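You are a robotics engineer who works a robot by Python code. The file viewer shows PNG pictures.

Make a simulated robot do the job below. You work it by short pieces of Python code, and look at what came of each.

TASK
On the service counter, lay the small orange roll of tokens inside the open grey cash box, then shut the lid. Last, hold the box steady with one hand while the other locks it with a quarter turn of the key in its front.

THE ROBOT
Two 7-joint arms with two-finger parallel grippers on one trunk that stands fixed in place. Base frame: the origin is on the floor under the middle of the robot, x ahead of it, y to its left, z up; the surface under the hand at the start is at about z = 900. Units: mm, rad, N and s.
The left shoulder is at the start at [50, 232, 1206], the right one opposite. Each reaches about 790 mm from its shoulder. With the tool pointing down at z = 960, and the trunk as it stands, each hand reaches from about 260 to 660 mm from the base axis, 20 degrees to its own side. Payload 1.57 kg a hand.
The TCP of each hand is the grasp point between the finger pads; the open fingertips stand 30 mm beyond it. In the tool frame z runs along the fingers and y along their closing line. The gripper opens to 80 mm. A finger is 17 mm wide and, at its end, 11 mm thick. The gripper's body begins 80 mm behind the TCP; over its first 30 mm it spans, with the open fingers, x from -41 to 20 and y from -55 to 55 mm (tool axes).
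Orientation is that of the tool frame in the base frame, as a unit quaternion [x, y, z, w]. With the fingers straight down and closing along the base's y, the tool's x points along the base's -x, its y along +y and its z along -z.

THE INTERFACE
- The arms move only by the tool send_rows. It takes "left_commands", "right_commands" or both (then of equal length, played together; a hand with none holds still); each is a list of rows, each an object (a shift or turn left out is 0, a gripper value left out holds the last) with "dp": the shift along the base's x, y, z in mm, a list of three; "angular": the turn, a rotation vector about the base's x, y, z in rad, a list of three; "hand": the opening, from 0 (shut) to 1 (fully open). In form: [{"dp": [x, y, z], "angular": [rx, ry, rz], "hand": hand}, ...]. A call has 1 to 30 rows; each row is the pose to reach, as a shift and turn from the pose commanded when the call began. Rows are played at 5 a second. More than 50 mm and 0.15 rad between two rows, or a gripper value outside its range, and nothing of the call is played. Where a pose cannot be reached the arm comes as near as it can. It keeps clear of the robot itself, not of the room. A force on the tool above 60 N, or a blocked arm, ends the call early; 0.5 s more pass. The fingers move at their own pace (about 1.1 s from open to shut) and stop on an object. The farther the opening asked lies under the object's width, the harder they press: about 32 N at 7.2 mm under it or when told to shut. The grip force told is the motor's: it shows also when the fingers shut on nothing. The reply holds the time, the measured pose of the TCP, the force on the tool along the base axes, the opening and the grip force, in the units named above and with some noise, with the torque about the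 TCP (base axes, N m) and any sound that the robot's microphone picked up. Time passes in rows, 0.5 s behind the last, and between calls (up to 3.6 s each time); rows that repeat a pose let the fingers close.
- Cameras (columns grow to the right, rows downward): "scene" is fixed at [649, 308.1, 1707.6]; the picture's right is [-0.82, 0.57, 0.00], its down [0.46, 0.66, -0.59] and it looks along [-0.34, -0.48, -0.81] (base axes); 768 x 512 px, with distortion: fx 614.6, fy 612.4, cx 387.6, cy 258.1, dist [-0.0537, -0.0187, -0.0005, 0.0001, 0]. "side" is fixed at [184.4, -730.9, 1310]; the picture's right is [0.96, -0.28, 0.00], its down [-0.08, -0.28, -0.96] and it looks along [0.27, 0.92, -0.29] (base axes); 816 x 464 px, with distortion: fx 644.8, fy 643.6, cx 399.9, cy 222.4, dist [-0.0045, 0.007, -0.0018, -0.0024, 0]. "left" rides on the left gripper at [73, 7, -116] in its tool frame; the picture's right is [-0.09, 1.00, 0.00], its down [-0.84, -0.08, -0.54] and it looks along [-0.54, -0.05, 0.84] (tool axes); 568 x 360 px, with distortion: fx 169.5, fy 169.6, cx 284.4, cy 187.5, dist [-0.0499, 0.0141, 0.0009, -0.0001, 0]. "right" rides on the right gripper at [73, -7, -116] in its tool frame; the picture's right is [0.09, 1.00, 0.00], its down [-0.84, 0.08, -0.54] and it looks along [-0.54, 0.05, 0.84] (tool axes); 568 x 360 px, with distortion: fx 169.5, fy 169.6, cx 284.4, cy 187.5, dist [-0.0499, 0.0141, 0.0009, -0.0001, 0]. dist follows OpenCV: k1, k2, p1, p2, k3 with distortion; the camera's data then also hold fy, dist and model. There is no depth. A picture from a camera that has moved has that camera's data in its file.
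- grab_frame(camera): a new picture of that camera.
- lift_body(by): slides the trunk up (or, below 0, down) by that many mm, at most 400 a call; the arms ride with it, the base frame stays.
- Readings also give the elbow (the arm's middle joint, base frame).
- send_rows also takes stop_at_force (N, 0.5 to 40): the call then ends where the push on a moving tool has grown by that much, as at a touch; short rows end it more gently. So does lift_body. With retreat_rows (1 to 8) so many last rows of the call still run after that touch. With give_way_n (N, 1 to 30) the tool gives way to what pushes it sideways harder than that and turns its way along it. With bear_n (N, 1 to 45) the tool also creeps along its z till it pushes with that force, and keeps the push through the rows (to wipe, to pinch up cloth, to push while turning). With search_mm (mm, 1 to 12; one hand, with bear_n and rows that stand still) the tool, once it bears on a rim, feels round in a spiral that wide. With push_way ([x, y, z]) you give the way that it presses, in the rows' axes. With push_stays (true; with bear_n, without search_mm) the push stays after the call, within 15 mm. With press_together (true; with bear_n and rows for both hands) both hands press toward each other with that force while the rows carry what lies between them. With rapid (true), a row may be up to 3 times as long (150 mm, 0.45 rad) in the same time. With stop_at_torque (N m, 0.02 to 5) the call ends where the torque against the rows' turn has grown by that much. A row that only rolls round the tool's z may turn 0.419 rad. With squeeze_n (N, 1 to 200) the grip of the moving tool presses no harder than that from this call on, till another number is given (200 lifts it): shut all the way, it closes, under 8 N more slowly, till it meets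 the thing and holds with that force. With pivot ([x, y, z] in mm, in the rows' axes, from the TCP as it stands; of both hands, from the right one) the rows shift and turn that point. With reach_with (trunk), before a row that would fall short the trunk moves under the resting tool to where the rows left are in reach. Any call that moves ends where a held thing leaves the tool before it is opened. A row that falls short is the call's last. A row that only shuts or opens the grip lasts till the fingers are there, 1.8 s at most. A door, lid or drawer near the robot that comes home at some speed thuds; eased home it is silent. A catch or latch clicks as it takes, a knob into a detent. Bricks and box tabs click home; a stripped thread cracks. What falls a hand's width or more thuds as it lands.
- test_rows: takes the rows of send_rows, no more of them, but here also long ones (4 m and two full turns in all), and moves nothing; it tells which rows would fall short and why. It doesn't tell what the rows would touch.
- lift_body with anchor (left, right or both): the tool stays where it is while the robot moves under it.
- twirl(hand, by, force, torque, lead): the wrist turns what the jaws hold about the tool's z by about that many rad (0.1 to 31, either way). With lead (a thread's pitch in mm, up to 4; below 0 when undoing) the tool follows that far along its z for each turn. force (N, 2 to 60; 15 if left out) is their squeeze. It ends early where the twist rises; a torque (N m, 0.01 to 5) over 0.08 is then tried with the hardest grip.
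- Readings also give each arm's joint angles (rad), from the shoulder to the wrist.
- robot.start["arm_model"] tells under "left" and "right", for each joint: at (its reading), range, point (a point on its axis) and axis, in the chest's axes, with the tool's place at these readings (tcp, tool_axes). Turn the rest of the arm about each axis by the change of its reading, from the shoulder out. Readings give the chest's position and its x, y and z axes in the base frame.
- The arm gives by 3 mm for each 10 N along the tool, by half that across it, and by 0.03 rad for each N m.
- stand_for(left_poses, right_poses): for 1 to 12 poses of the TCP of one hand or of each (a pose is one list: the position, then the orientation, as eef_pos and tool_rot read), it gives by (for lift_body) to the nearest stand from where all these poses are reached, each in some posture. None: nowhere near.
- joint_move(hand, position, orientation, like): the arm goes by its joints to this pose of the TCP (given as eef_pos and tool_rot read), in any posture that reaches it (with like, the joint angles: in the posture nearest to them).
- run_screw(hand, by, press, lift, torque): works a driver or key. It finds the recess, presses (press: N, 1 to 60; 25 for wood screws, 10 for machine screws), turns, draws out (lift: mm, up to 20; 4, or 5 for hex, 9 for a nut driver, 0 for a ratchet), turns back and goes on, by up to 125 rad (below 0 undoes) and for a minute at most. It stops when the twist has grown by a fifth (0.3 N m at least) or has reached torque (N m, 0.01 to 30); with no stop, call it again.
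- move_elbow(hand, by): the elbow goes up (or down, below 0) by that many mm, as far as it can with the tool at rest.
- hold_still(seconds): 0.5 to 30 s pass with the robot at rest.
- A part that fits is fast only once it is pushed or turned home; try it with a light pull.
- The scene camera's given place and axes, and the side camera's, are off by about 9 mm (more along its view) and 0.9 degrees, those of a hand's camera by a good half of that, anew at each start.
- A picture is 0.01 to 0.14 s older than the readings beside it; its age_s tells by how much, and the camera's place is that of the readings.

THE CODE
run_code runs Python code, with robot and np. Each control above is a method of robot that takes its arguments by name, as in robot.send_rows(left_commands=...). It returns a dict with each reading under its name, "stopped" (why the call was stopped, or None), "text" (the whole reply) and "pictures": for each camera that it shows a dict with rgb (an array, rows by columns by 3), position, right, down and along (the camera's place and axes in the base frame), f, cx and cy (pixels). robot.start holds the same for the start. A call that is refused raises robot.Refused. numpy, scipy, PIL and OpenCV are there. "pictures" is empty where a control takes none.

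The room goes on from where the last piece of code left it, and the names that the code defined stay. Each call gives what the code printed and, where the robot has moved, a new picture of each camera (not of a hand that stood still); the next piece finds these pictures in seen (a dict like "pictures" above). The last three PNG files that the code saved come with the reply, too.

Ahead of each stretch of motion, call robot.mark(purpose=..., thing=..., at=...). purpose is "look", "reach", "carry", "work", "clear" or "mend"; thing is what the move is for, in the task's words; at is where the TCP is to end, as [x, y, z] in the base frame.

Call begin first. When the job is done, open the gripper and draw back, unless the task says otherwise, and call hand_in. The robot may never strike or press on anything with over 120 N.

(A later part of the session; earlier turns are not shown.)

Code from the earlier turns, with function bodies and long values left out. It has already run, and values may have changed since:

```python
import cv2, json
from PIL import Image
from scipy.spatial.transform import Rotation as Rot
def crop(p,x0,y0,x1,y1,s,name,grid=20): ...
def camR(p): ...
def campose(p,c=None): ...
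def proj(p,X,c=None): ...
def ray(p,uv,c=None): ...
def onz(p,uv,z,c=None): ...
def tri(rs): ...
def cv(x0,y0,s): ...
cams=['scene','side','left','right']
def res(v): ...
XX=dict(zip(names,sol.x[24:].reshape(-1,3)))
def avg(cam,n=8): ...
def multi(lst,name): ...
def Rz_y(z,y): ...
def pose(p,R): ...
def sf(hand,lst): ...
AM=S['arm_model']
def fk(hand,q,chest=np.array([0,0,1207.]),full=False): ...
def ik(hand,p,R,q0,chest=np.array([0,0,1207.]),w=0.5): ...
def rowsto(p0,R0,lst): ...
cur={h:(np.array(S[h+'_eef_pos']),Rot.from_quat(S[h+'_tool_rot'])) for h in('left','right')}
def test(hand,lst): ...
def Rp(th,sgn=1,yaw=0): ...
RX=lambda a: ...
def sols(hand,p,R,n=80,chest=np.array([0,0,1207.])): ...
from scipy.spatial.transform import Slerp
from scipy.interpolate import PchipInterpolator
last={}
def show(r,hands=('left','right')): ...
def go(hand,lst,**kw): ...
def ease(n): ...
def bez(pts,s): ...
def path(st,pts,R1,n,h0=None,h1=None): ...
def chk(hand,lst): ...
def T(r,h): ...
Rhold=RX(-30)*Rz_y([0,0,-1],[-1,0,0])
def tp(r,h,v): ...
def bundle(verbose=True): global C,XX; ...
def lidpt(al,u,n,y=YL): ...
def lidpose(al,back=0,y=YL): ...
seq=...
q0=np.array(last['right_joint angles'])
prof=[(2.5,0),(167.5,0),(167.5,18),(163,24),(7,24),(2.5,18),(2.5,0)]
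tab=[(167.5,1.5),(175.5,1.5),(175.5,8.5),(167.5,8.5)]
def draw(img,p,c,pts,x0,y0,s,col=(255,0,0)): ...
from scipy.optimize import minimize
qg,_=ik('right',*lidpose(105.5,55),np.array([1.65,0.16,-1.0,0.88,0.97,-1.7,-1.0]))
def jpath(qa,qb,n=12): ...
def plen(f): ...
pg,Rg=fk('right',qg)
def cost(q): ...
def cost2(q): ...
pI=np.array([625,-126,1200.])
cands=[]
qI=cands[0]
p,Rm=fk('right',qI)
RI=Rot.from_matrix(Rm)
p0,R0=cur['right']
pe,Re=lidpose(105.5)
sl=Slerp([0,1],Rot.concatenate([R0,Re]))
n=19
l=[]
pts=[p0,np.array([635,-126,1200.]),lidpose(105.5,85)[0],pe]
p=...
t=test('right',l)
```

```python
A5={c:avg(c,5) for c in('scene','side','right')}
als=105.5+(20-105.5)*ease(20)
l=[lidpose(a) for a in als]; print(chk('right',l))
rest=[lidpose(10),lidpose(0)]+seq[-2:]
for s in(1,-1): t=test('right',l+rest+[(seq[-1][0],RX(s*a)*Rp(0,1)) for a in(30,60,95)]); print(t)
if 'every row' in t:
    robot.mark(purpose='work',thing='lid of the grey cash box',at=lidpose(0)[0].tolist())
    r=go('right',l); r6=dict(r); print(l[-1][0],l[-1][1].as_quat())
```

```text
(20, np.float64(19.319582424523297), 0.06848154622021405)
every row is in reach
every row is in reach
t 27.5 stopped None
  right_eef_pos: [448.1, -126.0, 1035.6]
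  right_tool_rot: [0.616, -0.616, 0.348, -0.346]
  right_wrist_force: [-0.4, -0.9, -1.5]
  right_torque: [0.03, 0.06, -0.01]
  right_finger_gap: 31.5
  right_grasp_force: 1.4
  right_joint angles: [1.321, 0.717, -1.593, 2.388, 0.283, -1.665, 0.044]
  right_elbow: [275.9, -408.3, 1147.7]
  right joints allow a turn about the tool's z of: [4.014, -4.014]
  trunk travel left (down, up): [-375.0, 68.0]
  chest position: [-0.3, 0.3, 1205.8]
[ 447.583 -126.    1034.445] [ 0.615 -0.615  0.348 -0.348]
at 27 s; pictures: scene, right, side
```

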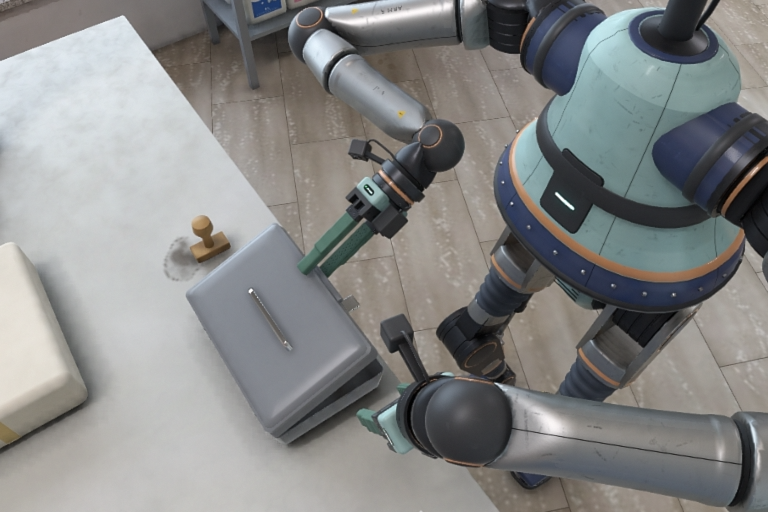

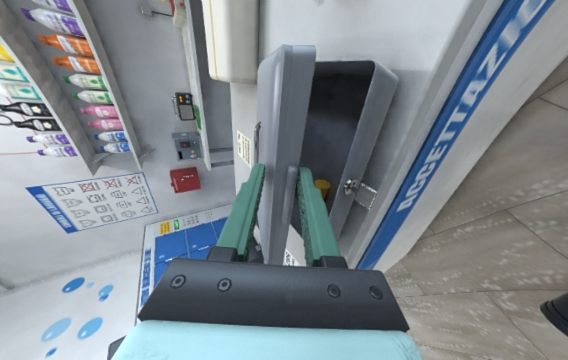

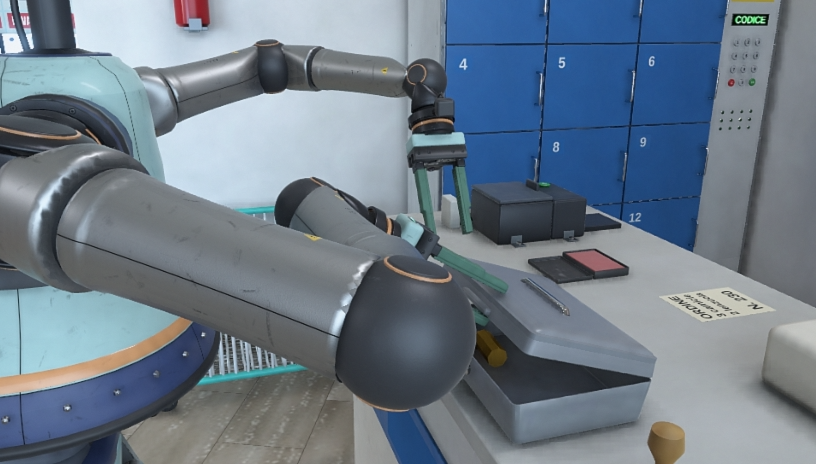

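```python
A6={c:avg(c,6) for c in cams}
p,R=T(r6,'right'); g=r6['right_finger_gap']/2
def over(pic,c,x0,y0,x1,y1,s,lines):
    img=cv2.resize(pic['rgb'][y0:y1,x0:x1],None,fx=s,fy=s,interpolation=cv2.INTER_CUBIC); raw=img.copy()
    for pts,col in lines: draw(img,pic,c,pts,x0,y0,s,col)
    return np.hstack([raw,img])
def fingers(p,R,g): return [([p+R.apply(v) for v in([8,s*g,0],[7,s*g,30],[-7,s*g,30],[-8,s*g,0])],(255,255,0)) for s in(1,-1)]
al=18.8
lines=fingers(p,R,g)+[([lidpt(al,u,n,y) for u,n in prof],(255,0,0)) for y in(-225,20)]+[([lidpt(al,u,n,y) for u,n in tab],(255,0,0)) for y in(-137,-69)]+[([lidpt(a,167.5,0,y) for y in np.linspace(-225,20,12)],(255,0,0)) for a in(0,al)]
Image.fromarray(over(A6['right'],'right',240,140,385,225,5,lines)).save('a.png')
Image.fromarray(over(A6['side'],'side',465,275,540,365,8,lines)).save('b.png')
Image.fromarray(over(A6['scene'],'scene',290,245,365,320,8,lines)).save('c.png')
```

```text
at 27 s; pictures: a.png, b.png, c.png
```

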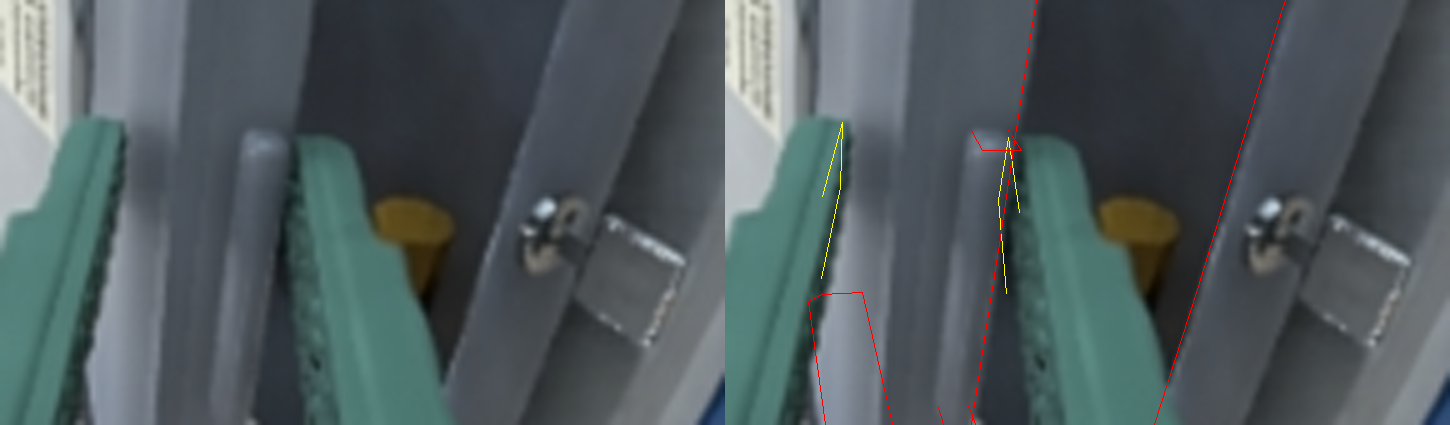

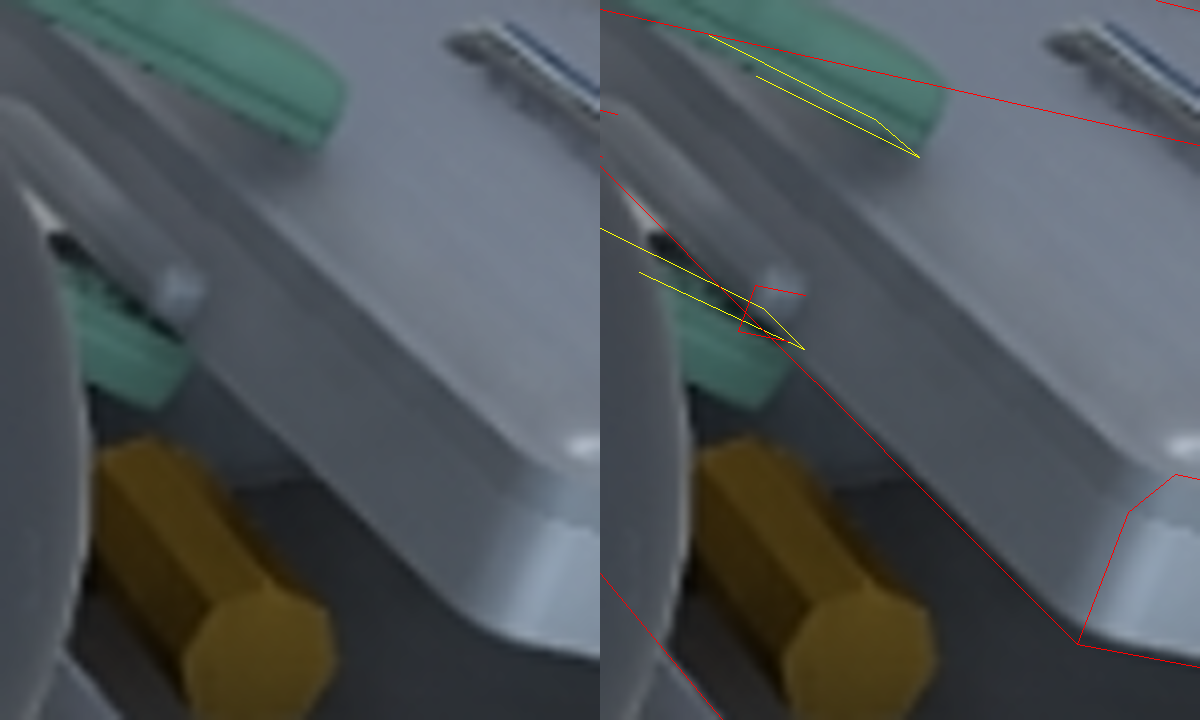

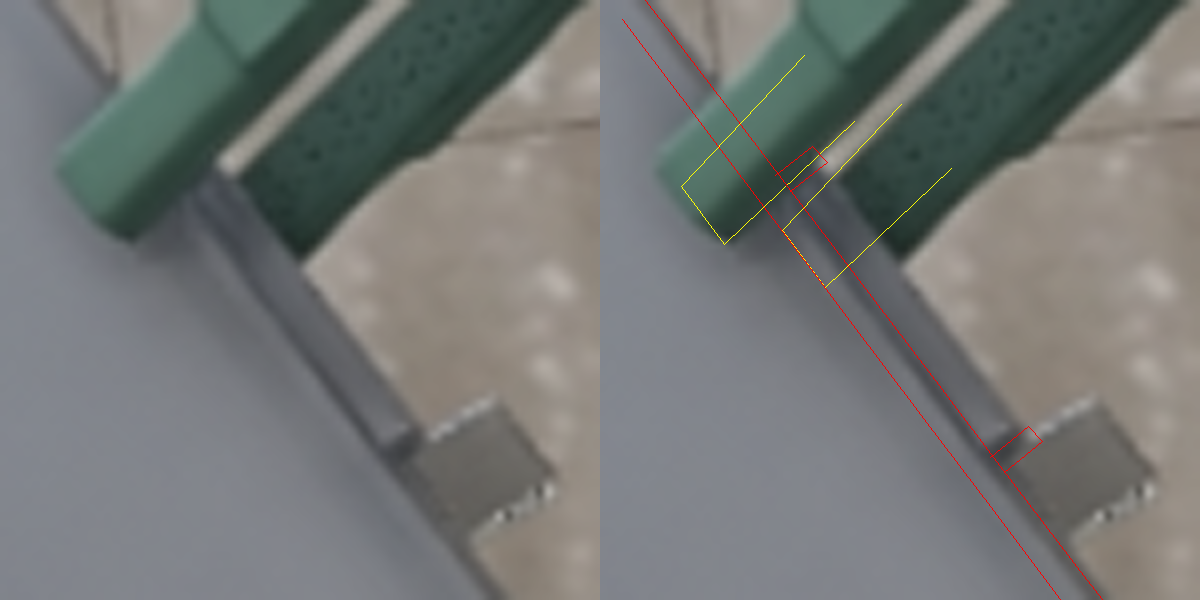

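```python
UN=PchipInterpolator([-1,0.5,2,5,10,18.2],[170.3,169.2,168.3,167,165.3,162.5])
TN=PchipInterpolator([-1,18.2],[18,31])
def endpose(a):
    R=Rp(float(TN(a)),1); return lidpt(a,float(UN(a)),0)-R.apply([0,16,30]),R
print(endpose(18.2)[0],cur['right'][0])
l=[endpose(a) for a in 18.2-19.2*ease(14)]
print(chk('right',l)); t=test('right',l); print(t)
if 'every row' in t:
    robot.mark(purpose='work',thing='lid of the grey cash box',at=l[-1][0].tolist())
    r=go('right',l,stop_at_force=10); r7=dict(r); print(l[-1][0],l[-1][1].as_quat())
```

```text
[ 447.455 -126.    1034.62 ] [ 447.583 -126.    1034.445]
(14, np.float64(6.628654506562236), 0.024144569389834142)
every row is in reach
t 31.1 stopped None
  right_eef_pos: [425.2, -126.1, 977.3]
  right_tool_rot: [-0.572, 0.573, -0.415, 0.415]
  right_wrist_force: [0.1, -0.4, 1.3]
  right_torque: [-0.02, -0.06, -0.05]
  right_finger_gap: 31.2
  right_grasp_force: 1.2
  right_joint angles: [1.129, 0.684, -1.883, 2.342, -0.319, -1.707, 0.209]
  right_elbow: [263.5, -404.7, 1098.2]
  right joints allow a turn about the tool's z of: [3.491, -4.014]
  trunk travel left (down, up): [-375.0, 68.0]
  chest position: [-0.7, -0.8, 1207.4]
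  heard: click
[ 425.439 -126.     976.215] [ 0.572 -0.572  0.416 -0.416]
at 31 s; pictures: scene, right, side
```

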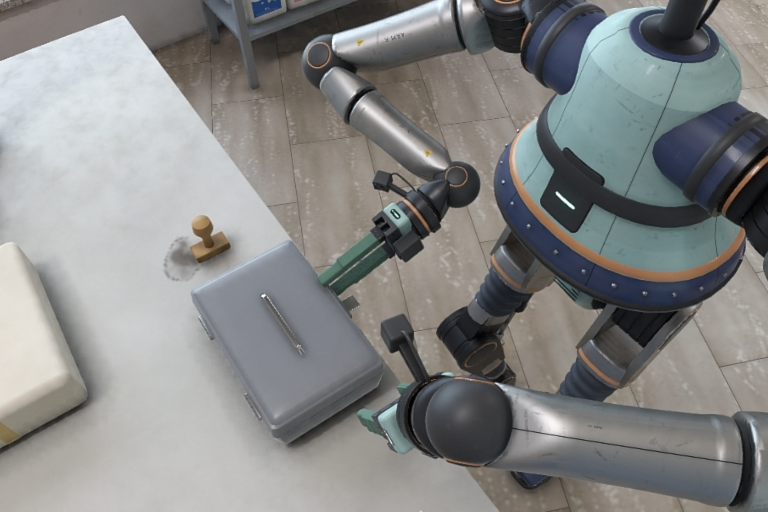

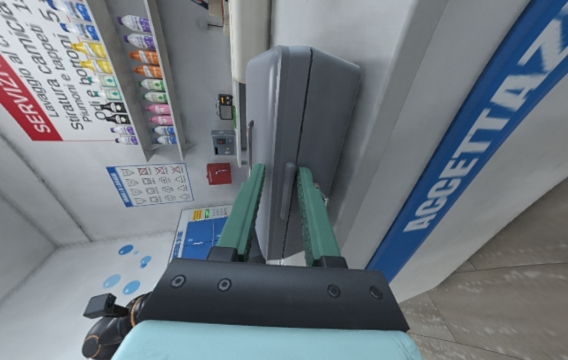

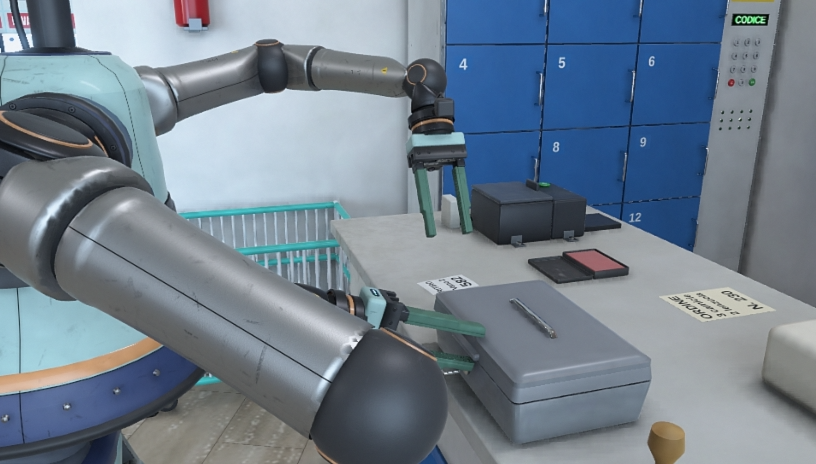

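```python
A7={c:avg(c,4) for c in('scene','side','right')}
RK=Rp(0,1); PK=np.array([409.,-103.2,933.7])
p0,R0=cur['right']; sl=Slerp([0,1],Rot.concatenate([R0,RK]))
W=np.array([p0,[413,-129,971],[408,-132,955],[408,-131,938],[408.5,-121,934],PK]); d=np.r_[0,np.cumsum(np.linalg.norm(np.diff(W,axis=0),axis=1))]; d/=d[-1]
f=PchipInterpolator(d,W); l=[]
for s in ease(14):
    u=float(np.clip(s/0.62,0,1)); l.append((f(s),sl(u),0.4-0.12*float(np.clip((s-0.25)/0.3,0,1))))
for p,R,h in l: print(p.round(0),[(p+R.apply([0,s*40*h,30])).round(0) for s in(1,-1)])
print(chk('right',l))
ts=[test('right',l+[(PK,RX(s*a)*RK) for a in(30,60,100)]) for s in(1,-1)]; print(ts)
if all('every row' in t for t in ts):
    robot.mark(purpose='reach',thing='key in the front of the cash box',at=PK.tolist())
    r=go('right',l); r8=dict(r)
```

```text
[ 424. -126.  976.] [array([ 448., -126.,  952.]), array([ 458., -126.,  982.])]
[ 421. -127.  975.] [array([ 445., -127.,  951.]), array([ 454., -127.,  982.])]
[ 416. -128.  973.] [array([ 441., -128.,  950.]), array([ 449., -128.,  981.])]
[ 412. -129.  970.] [array([ 438., -129.,  948.]), array([ 445., -129.,  979.])]
[ 410. -131.  964.] [array([ 437., -131.,  944.]), array([ 442., -131.,  974.])]
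[ 408. -132.  956.] [array([ 436., -132.,  939.]), array([ 439., -132.,  966.])]
[ 408. -132.  947.] [array([ 437., -132.,  933.]), array([ 439., -132.,  957.])]
[ 408. -131.  939.] [array([ 438., -131.,  928.]), array([ 438., -131.,  950.])]
[ 408. -126.  935.] [array([ 438., -126.,  924.]), array([ 438., -126.,  946.])]
[ 409. -118.  934.] [array([ 439., -118.,  923.]), array([ 439., -118.,  945.])]
[ 409. -112.  934.] [array([ 439., -112.,  923.]), array([ 439., -112.,  945.])]
[ 409. -108.  934.] [array([ 439., -108.,  923.]), array([ 439., -108.,  945.])]
[ 409. -104.  934.] [array([ 439., -104.,  923.]), array([ 439., -104.,  945.])]
[ 409. -103.  934.] [array([ 439., -103.,  923.]), array([ 439., -103.,  945.])]
(14, np.float64(8.903979292162694), 0.05392087456786794)
['every row is in reach', 'every row is in reach']
t 34.2 stopped None
  right_eef_pos: [409.9, -103.3, 934.0]
  right_tool_rot: [0.5, -0.5, 0.501, -0.499]
  right_wrist_force: [-0.8, 0.0, 0.2]
  right_torque: [-0.01, 0.01, 0.0]
  right_finger_gap: 21.6
  right_grasp_force: 0.0
  right_joint angles: [0.843, 0.548, -1.95, 2.044, -0.89, -1.763, 0.281]
  right_elbow: [241.4, -371.2, 1028.1]
  right joints allow a turn about the tool's z of: [2.967, -3.491]
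  trunk travel left (down, up): [-375.0, 68.0]
  chest position: [-0.5, -0.8, 1207.6]
at 34 s; pictures: scene, right, side
```

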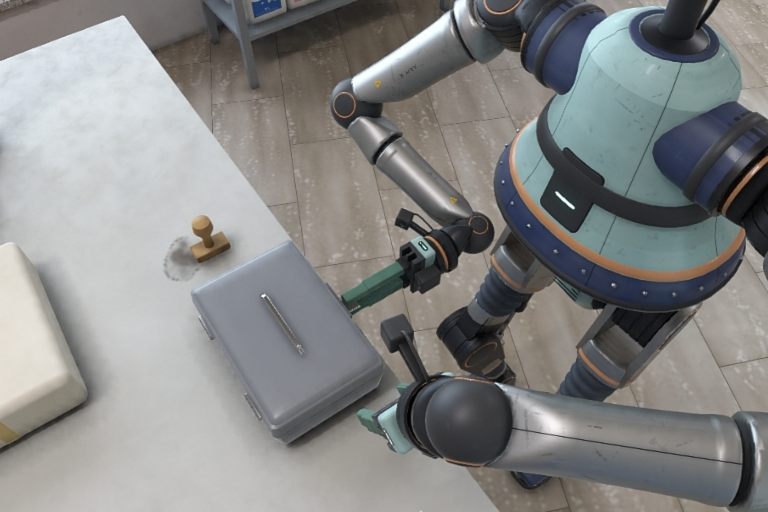

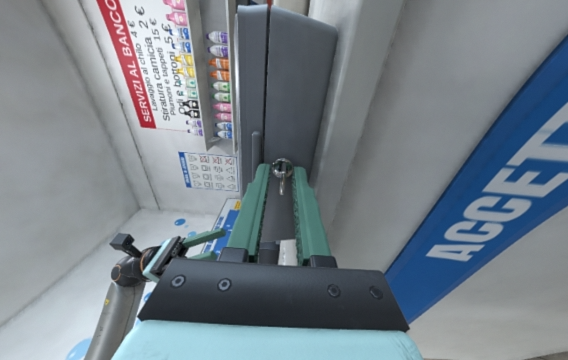

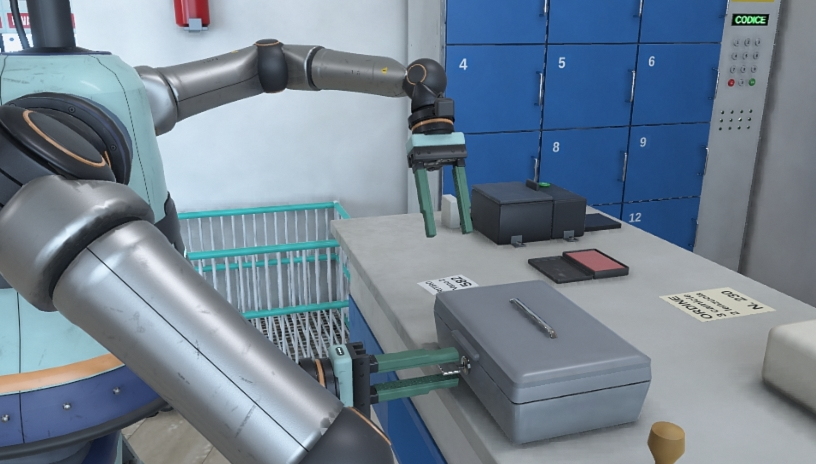

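```python
tipc=np.array([522,-38,977+3.5]); ph=tipc-Rhold.apply([0,0,30])
l=path(cur['left'],[[515,-10,1062],ph+[0,0,6]],Rhold,9); print(chk('left',l),ph)
t=test('left',l+[(ph-[0,0,10],Rhold)]); print(t)
if 'every row' in t:
    robot.mark(purpose='reach',thing='grey cash box',at=ph.tolist())
    r=go('left',l)
    if r['stopped'] is None:
        robot.mark(purpose='work',thing='grey cash box',at=ph.tolist())
        r=go('left',[(l[-1][0],Rhold)]*6,bear_n=18,push_way=[0,0,-1],push_stays=True); r9=dict(r)
A9={c:avg(c,6) for c in cams}
p,R=T(r,'right'); g=r['right_finger_gap']/2; print(p,R.as_quat(),g)
lines=fingers(p,R,g)+[([XX[k] for k in('kNR','kNL','kFL','kFR','kNR')],(255,0,0))]
Image.fromarray(over(A9['right'],'right',250,140,315,215,10,lines)).save('a.png')
Image.fromarray(over(A9['side'],'side',420,335,485,400,10,lines)).save('b.png')
Image.fromarray(over(A9['scene'],'scene',325,270,385,325,10,lines)).save('c.png')
```

```text
(9, np.float64(25.139175096573386), 0.0) [ 522.     -23.    1006.481]
every row is in reach
t 36.5 stopped None
  left_eef_pos: [523.5, -22.0, 1012.3]
  left_tool_rot: [-0.683, 0.684, -0.181, -0.182]
  left_wrist_force: [1.0, -0.4, -0.2]
  left_torque: [-0.04, 0.02, 0.01]
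  left_finger_gap: 43.4
  left_grasp_force: 0.1
  left_joint angles: [1.691, 0.281, -1.815, 1.229, -1.026, 1.019, -0.782]
  left_elbow: [337.6, 295.2, 1236.8]
  left joints allow a turn about the tool's z of: [2.269, -4.189]
  trunk travel left (down, up): [-375.0, 68.0]
  chest position: [-0.5, -0.8, 1207.5]
t 37.8 stopped None
  left_eef_pos: [523.6, -21.9, 1012.1]
  left_tool_rot: [-0.682, 0.683, -0.186, -0.185]
  left_wrist_force: [-2.4, 2.4, 17.5]
  left_mean force: [-1.27, 2.65, 13.93]
  left_still pressing with: 18
  left_torque: [-0.06, 0.27, -0.05]
  left_finger_gap: 43.8
  left_grasp_force: 0.2
  left_joint angles: [1.682, 0.283, -1.808, 1.223, -1.025, 1.014, -0.791]
  left_elbow: [335.3, 294.3, 1233.9]
  left joints allow a turn about the tool's z of: [2.269, -4.189]
  trunk travel left (down, up): [-375.0, 68.0]
  chest position: [-2.0, 0.2, 1206.5]
[ 408.3 -103.5  934. ] [ 0.5   -0.499  0.502 -0.5  ] 10.8
at 38 s; pictures: scene, left, side, a.png, b.png, c.png
```

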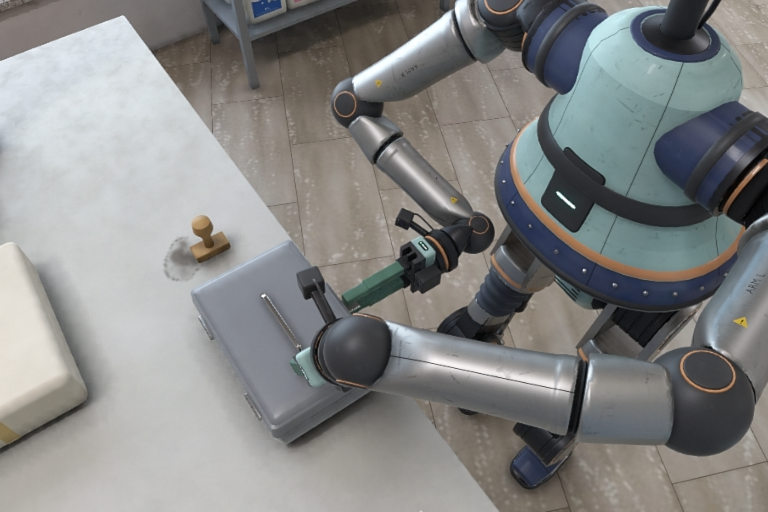

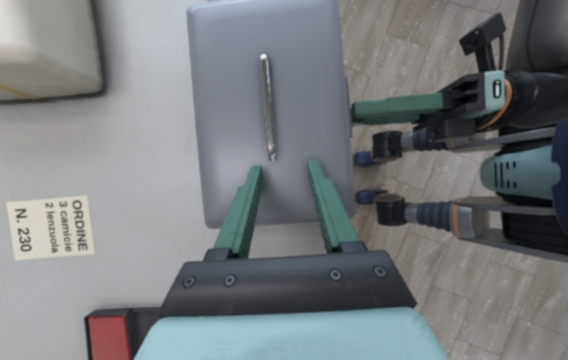

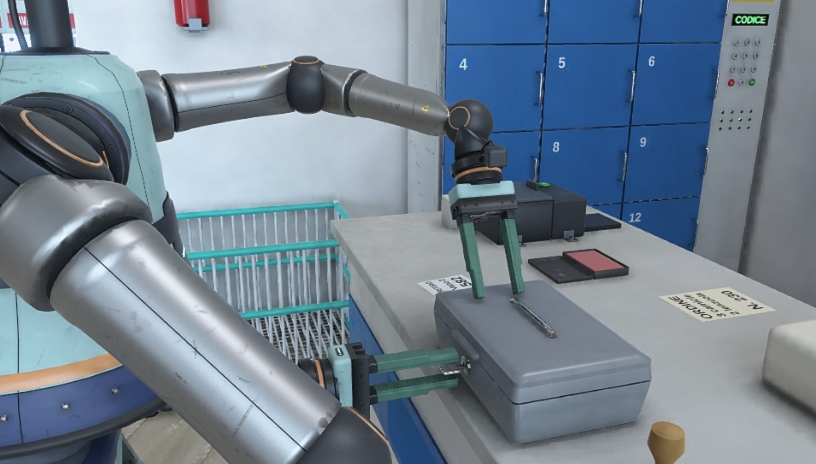

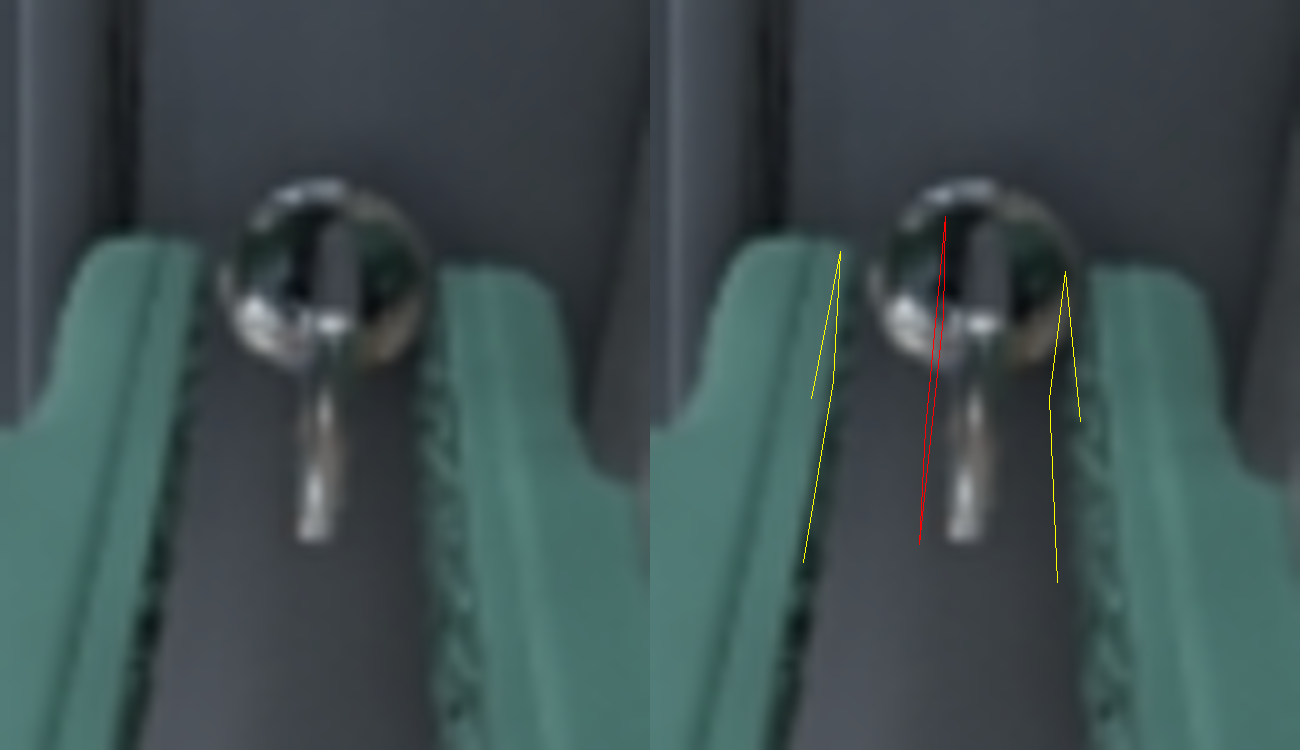

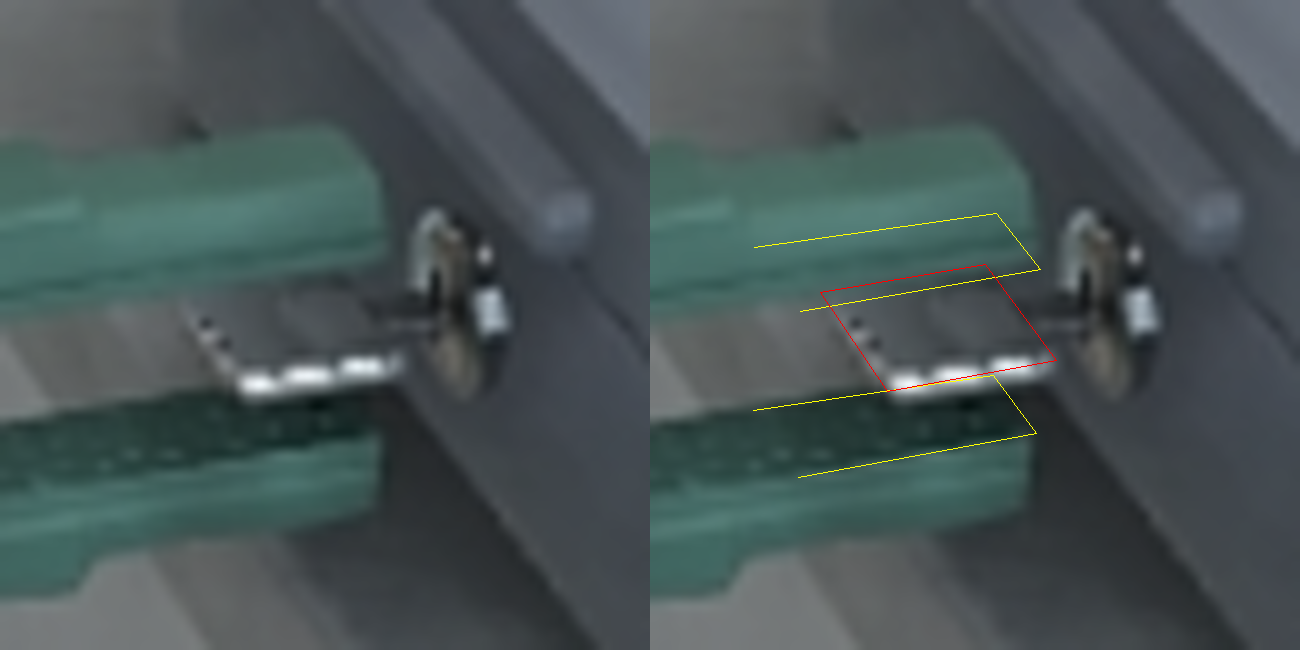

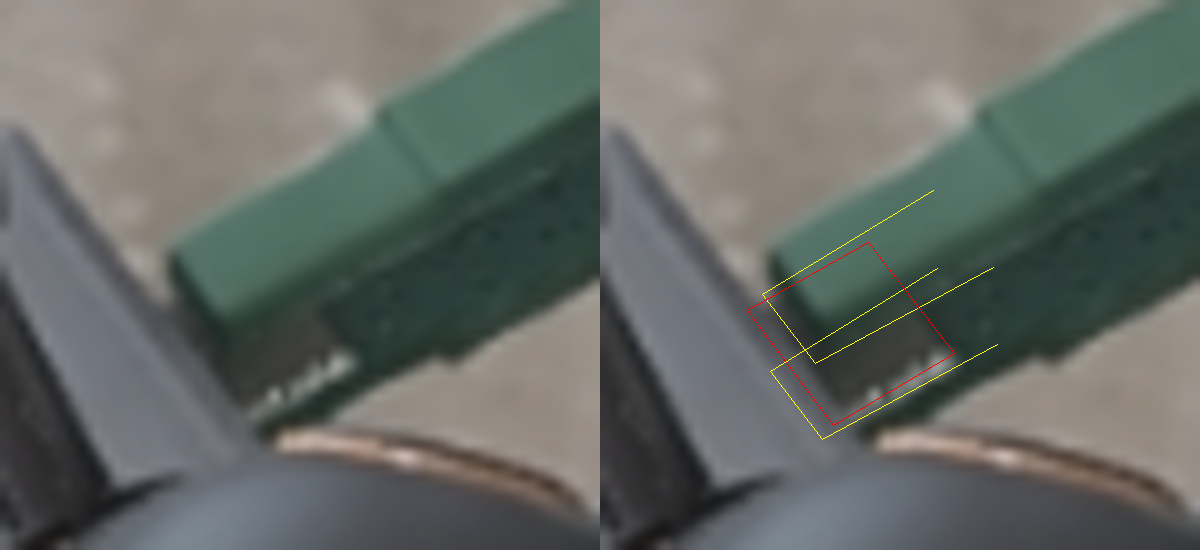

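```python
PK2=PK+[1.5,0,-1.2]
robot.mark(purpose='reach',thing='key in the front of the cash box',at=PK2.tolist())
r=go('right',[(PK2,RK,0.2),(PK2,RK,0.0),(PK2,RK,0.0)]); r10=dict(r); print(r['left_wrist_force'])
if r['stopped'] is None and np.linalg.norm(r['right_wrist_force'])<12:
    robot.mark(purpose='work',thing='key in the front of the cash box',at=PK2.tolist())
    l=[(PK2,RX(90*s)*RK) for s in ease(22)]
    r=go('right',l,stop_at_torque=0.3); r11=dict(r); print(r['left_wrist_force'])
    print(np.degrees((T(r,'right')[1]*RK.inv()).as_rotvec()))
```

```text
t 39.2 stopped None
  right_eef_pos: [408.9, -103.7, 932.1]
  right_tool_rot: [0.5, -0.5, 0.501, -0.499]
  right_wrist_force: [-4.8, 1.4, 0.1]
  right_mean force: [-0.61, 0.78, 0.13]
  right_torque: [-0.01, 0.05, -0.05]
  right_finger_gap: 3.6
  right_grasp_force: 32.2
  right_joint angles: [0.841, 0.55, -1.95, 2.039, -0.887, -1.756, 0.286]
  right_elbow: [241.4, -371.2, 1028.1]
  right joints allow a turn about the tool's z of: [2.967, -3.491]
  trunk travel left (down, up): [-375.0, 68.0]
  chest position: [-1.9, 0.2, 1206.4]
[-1.7, 2.5, 16.4]
t 40.2 stopped stopped in row 3 (right hand): the torque grew by the amount asked; the commanded pose is now the measured one
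  right_eef_pos: [409.0, -103.8, 932.1]
  right_tool_rot: [-0.499, 0.501, -0.498, 0.502]
  right_wrist_force: [0.0, 1.3, 0.0]
  right_torque: [-0.06, -0.01, 0.03]
  right_finger_gap: 3.6
  right_grasp_force: 31.8
  right_joint angles: [0.836, 0.552, -1.943, 2.039, -0.89, -1.751, 0.29]
  right_elbow: [238.9, -372.5, 1029.2]
  right joints allow a turn about the tool's z of: [2.967, -3.491]
  trunk travel left (down, up): [-375.0, 68.0]
  chest position: [-1.9, 0.2, 1206.6]
  stopped in row 3 (right hand): the torque grew by the amount asked; the commanded pose is now the measured one
[-1.3, 2.8, 17.4]
[ 0.344 -0.     0.115]
at 40 s; pictures: scene, right, side
```

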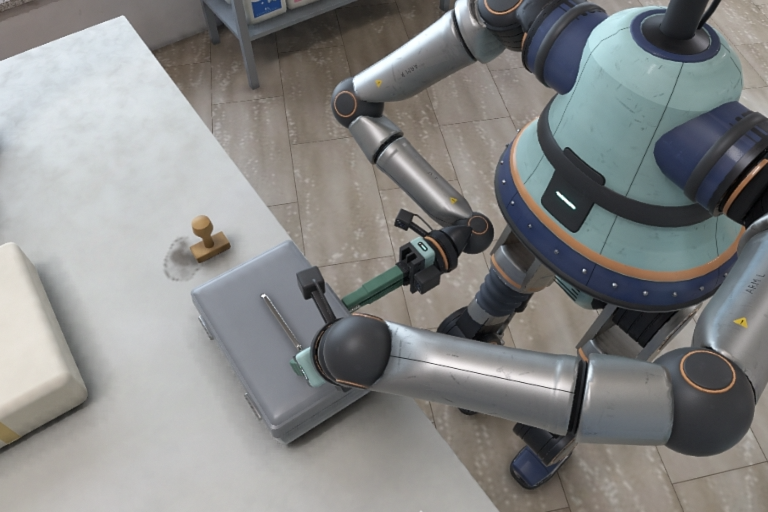

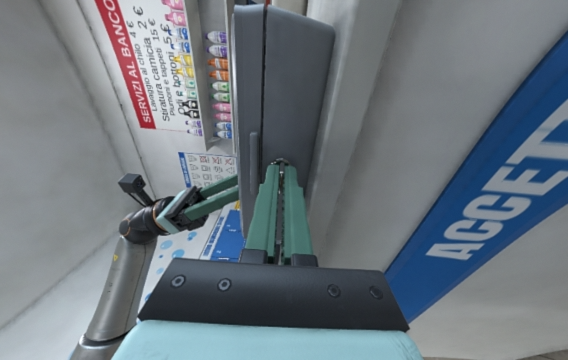

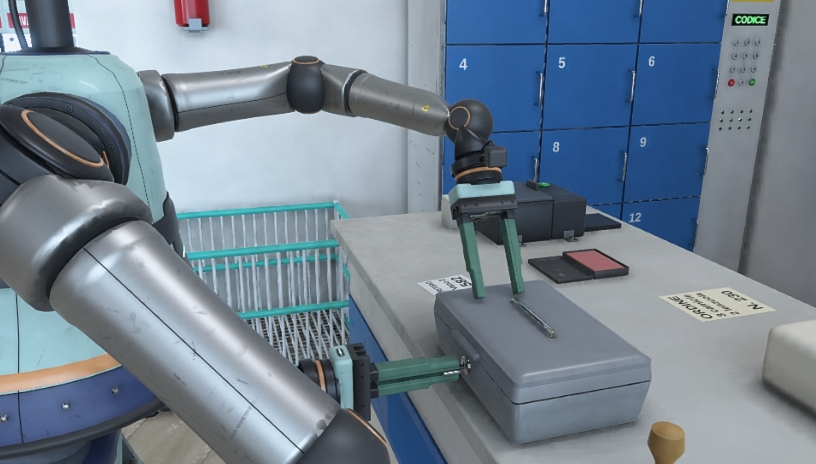

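```python
pk,R0=cur['right']
robot.mark(purpose='work',thing='key in the front of the cash box',at=pk.tolist())
l=[(pk,RX(-90*s)*R0) for s in ease(22)]
r=go('right',l,stop_at_torque=0.3); r12=dict(r); print(r['left_wrist_force'])
print(np.degrees((T(r,'right')[1]*RK.inv()).as_rotvec()))
```

```text
t 44.8 stopped None
  right_eef_pos: [409.0, -103.5, 932.6]
  right_tool_rot: [0.707, -0.002, 0.707, -0.004]
  right_wrist_force: [1.3, 2.9, 2.1]
  right_torque: [0.03, 0.11, -0.07]
  right_finger_gap: 3.6
  right_grasp_force: 31.8
  right_joint angles: [0.836, 0.553, -1.943, 2.042, -0.892, -1.749, -1.279]
  right_elbow: [238.9, -372.5, 1029.2]
  right joints allow a turn about the tool's z of: [4.538, -1.92]
  trunk travel left (down, up): [-375.0, 68.0]
  chest position: [-1.6, 0.0, 1205.7]
[-1.9, 2.6, 16.9]
[-89.514  -0.127   0.127]
at 45 s; pictures: scene, right, side
```

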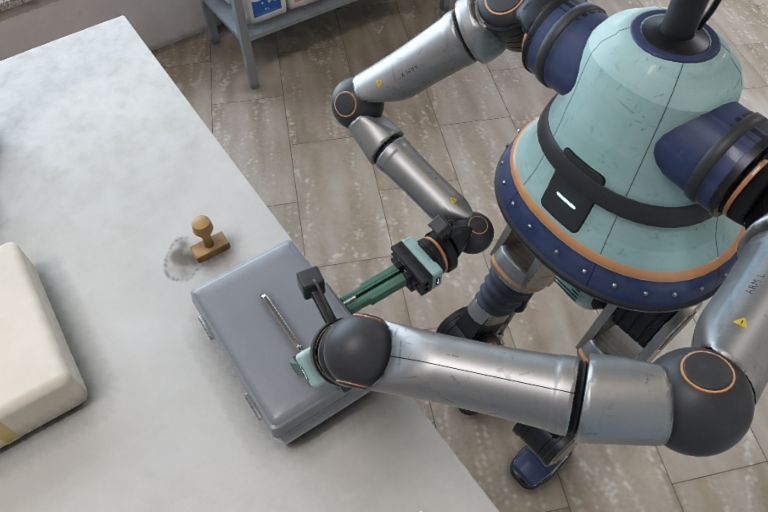

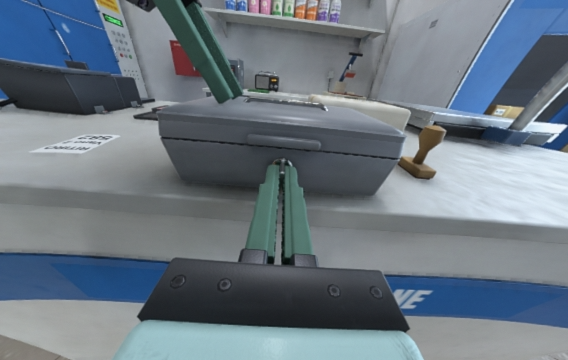

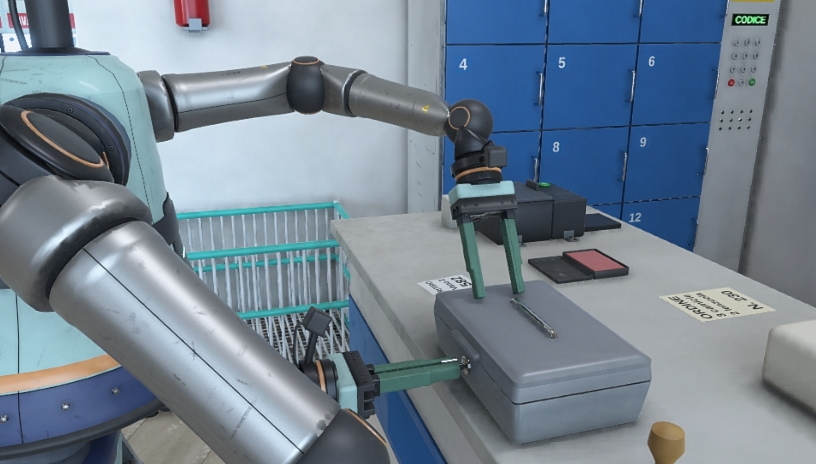

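```python
pk,R0=cur['right']
robot.mark(purpose='work',thing='key in the front of the cash box',at=pk.tolist())
r=go('right',[(pk,RX(-a)*R0) for a in(1.2,2.4,3.6,4.8,6)],stop_at_torque=0.25); print(r['left_wrist_force'])
print(np.degrees((T(r,'right')[1]*RK.inv()).as_rotvec()))
```

```text
t 45.9 stopped stopped in row 3 (right hand): the torque grew by the amount asked; the commanded pose is now the measured one
  right_eef_pos: [409.0, -103.4, 932.5]
  right_tool_rot: [0.706, 0.003, 0.708, 0.003]
  right_wrist_force: [0.8, 0.7, 1.9]
  right_torque: [0.1, 0.07, 0.03]
  right_finger_gap: 3.6
  right_grasp_force: 31.7
  right_joint angles: [0.838, 0.552, -1.943, 2.04, -0.892, -1.751, -1.293]
  right_elbow: [237.5, -370.4, 1027.8]
  right joints allow a turn about the tool's z of: [4.538, -1.92]
  trunk travel left (down, up): [-374.0, 69.0]
  chest position: [-1.6, -0.3, 1205.7]
  stopped in row 3 (right hand): the torque grew by the amount asked; the commanded pose is now the measured one
[-2.3, 3.1, 16.8]
[-90.486  -0.127  -0.127]
at 46 s; pictures: scene, right, side
```

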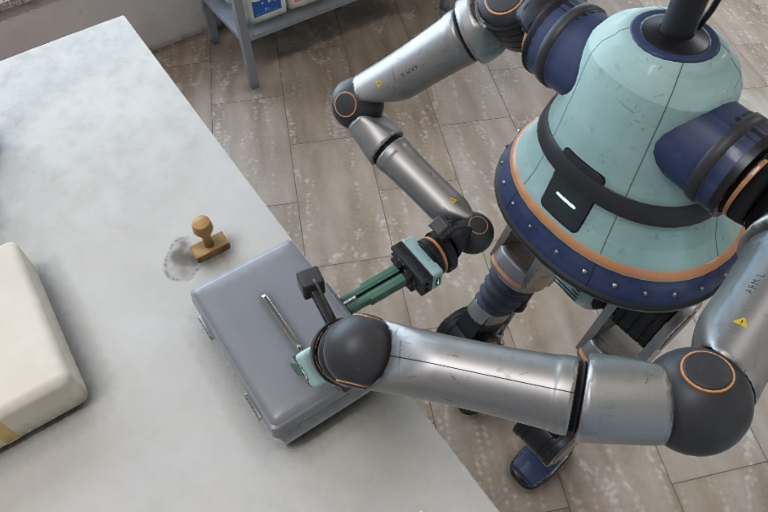

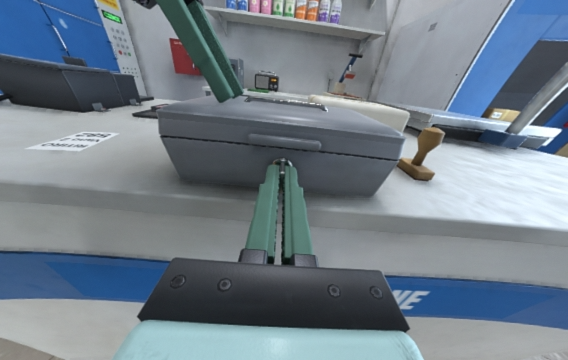

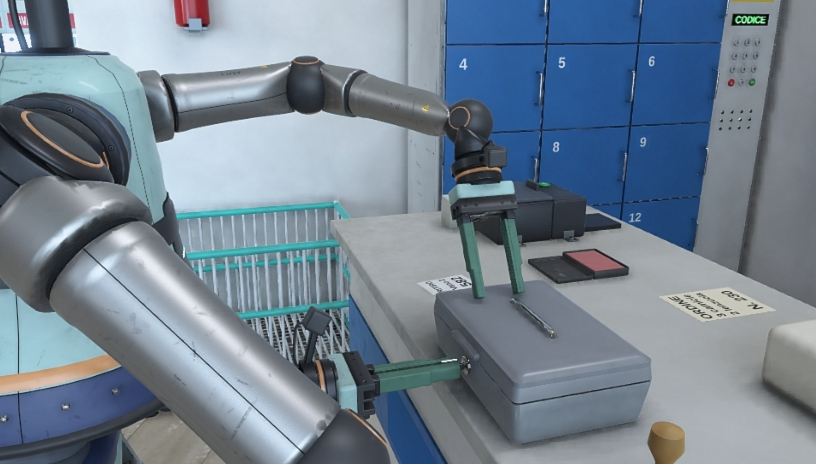

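```python
pk,R0=cur['right']
pe=np.array([345,-215,1010.])
l=[(pk,R0,0.6)]+path(cur['right'],[[372,-108,938],[358,-160,975],pe],R0,10,0.6,1.0)
for p,R,h in l: print([(p+R.apply([0,s*40*h,30])).round(0) for s in(1,-1)])
pl,RL=cur['left']; l2=path(cur['left'],[pl+[0,5,70],[480,90,1110]],RL,9,0.55,1.0)
l2=[(p,R,None if i<2 else h) for i,(p,R,h) in enumerate(l2)]
t=test('right',l); t2=test('left',l2); print(t,t2)
if 'every row' in t and 'every row' in t2:
    robot.mark(purpose='clear',thing='key in the front of the cash box',at=pe.tolist())
    r=go('right',l)
    if r['stopped'] is None:
        robot.mark(purpose='clear',thing='grey cash box',at=[480,90,1110])
        r=go('left',l2)
        AE={c:avg(c,5) for c in cams}
        multi([(AE['scene'],180,220,400,450,3),(AE['right'],90,130,300,280,4)],'a.png')
```

```text
[array([ 439., -127.,  933.]), array([439., -79., 932.])]
[array([ 436., -128.,  933.]), array([436., -79., 933.])]
[array([ 428., -132.,  936.]), array([428., -81., 935.])]
[array([ 418., -140.,  940.]), array([418., -85., 940.])]
[array([ 408., -154.,  949.]), array([408., -94., 948.])]
[array([ 398., -172.,  961.]), array([ 398., -108.,  960.])]
[array([ 390., -194.,  974.]), array([ 390., -126.,  974.])]
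[array([ 384., -217.,  988.]), array([ 384., -144.,  987.])]
[array([ 379., -236.,  999.]), array([ 379., -160.,  999.])]
[array([ 376., -250., 1007.]), array([ 376., -171., 1007.])]
[array([ 375., -255., 1010.]), array([ 375., -175., 1010.])]
right hand would fall short: row 5, 6, 7, 8, 9, 10, 11 (row 5: the arm would meet the robot's body; short by 16.0 mm and 0.0 rad; the last pose is in reach with the trunk moved by 50.0 mm; with reach_with the robot looks for a place from which the rows are in reach) every row is in reach
at 46 s; pictures: scene, side
```

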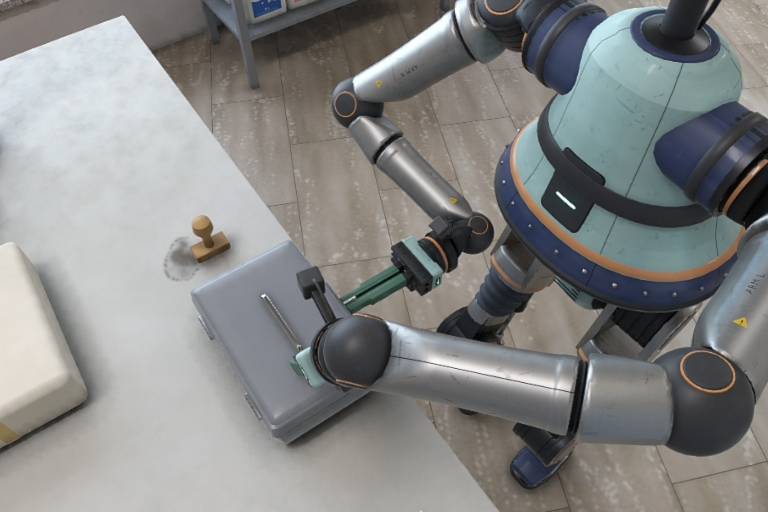

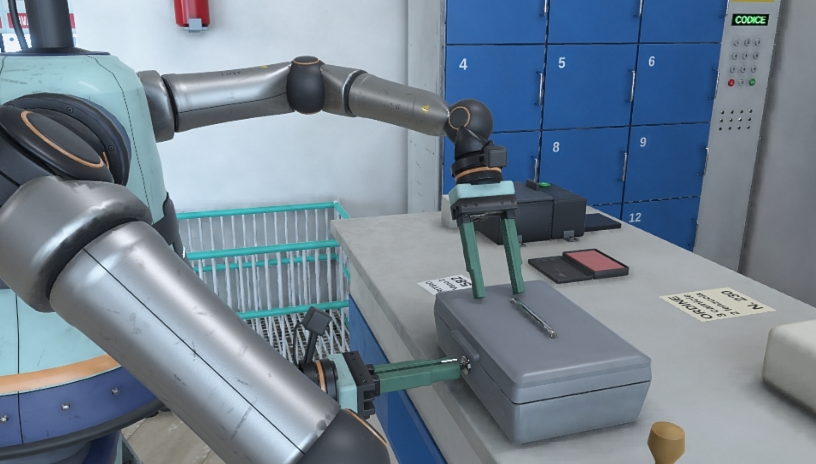

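```python
pe=np.array([365,-185,1030.]); Re=Rot.from_euler('yz',[10,28],degrees=True)*R0
l=[(pk,R0,0.6)]+path(cur['right'],[[388,-110,955],[378,-135,995],pe],Re,11,0.6,1.0)
for p,R,h in l: print([(p+R.apply([0,s*40*h,30])).round(0) for s in(1,-1)])
t=test('right',l); print(t,chk('right',l))
if 'every row' in t:
    robot.mark(purpose='clear',thing='key in the front of the cash box',at=pe.tolist())
    r=go('right',l)
    if r['stopped'] is None:
        robot.mark(purpose='clear',thing='grey cash box',at=[480,90,1110])
        r=go('left',l2)
        AE={c:avg(c,5) for c in cams}
        multi([(AE['scene'],180,220,400,450,3),(AE['right'],180,130,380,290,4)],'a.png')
```

```text
[array([ 439., -127.,  933.]), array([439., -79., 932.])]
[array([ 438., -128.,  934.]), array([437., -79., 934.])]
[array([ 435., -130.,  939.]), array([433., -79., 938.])]
[array([ 431., -133.,  946.]), array([426., -79., 945.])]
[array([ 427., -139.,  956.]), array([418., -82., 955.])]
[array([ 423., -147.,  968.]), array([410., -86., 967.])]
[array([ 419., -157.,  981.]), array([401., -94., 980.])]
[array([ 416., -170.,  995.]), array([ 393., -103.,  994.])]
[array([ 414., -183., 1007.]), array([ 385., -114., 1006.])]
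[array([ 412., -195., 1017.]), array([ 378., -125., 1016.])]
[array([ 410., -203., 1023.]), array([ 374., -133., 1022.])]
[array([ 410., -206., 1025.]), array([ 372., -136., 1025.])]
right hand would fall short: row 5, 6, 7, 8, 9, 10, 11, 12 (row 5: the arm would meet the robot's body; short by 10.0 mm and 0.052 rad; the last pose is in reach with the trunk moved by 50.0 mm; with reach_with the robot looks for a place from which the rows are in reach) (12, np.float64(19.686768311954523), 0.07048754630607636)
at 46 s; pictures: scene, side
```

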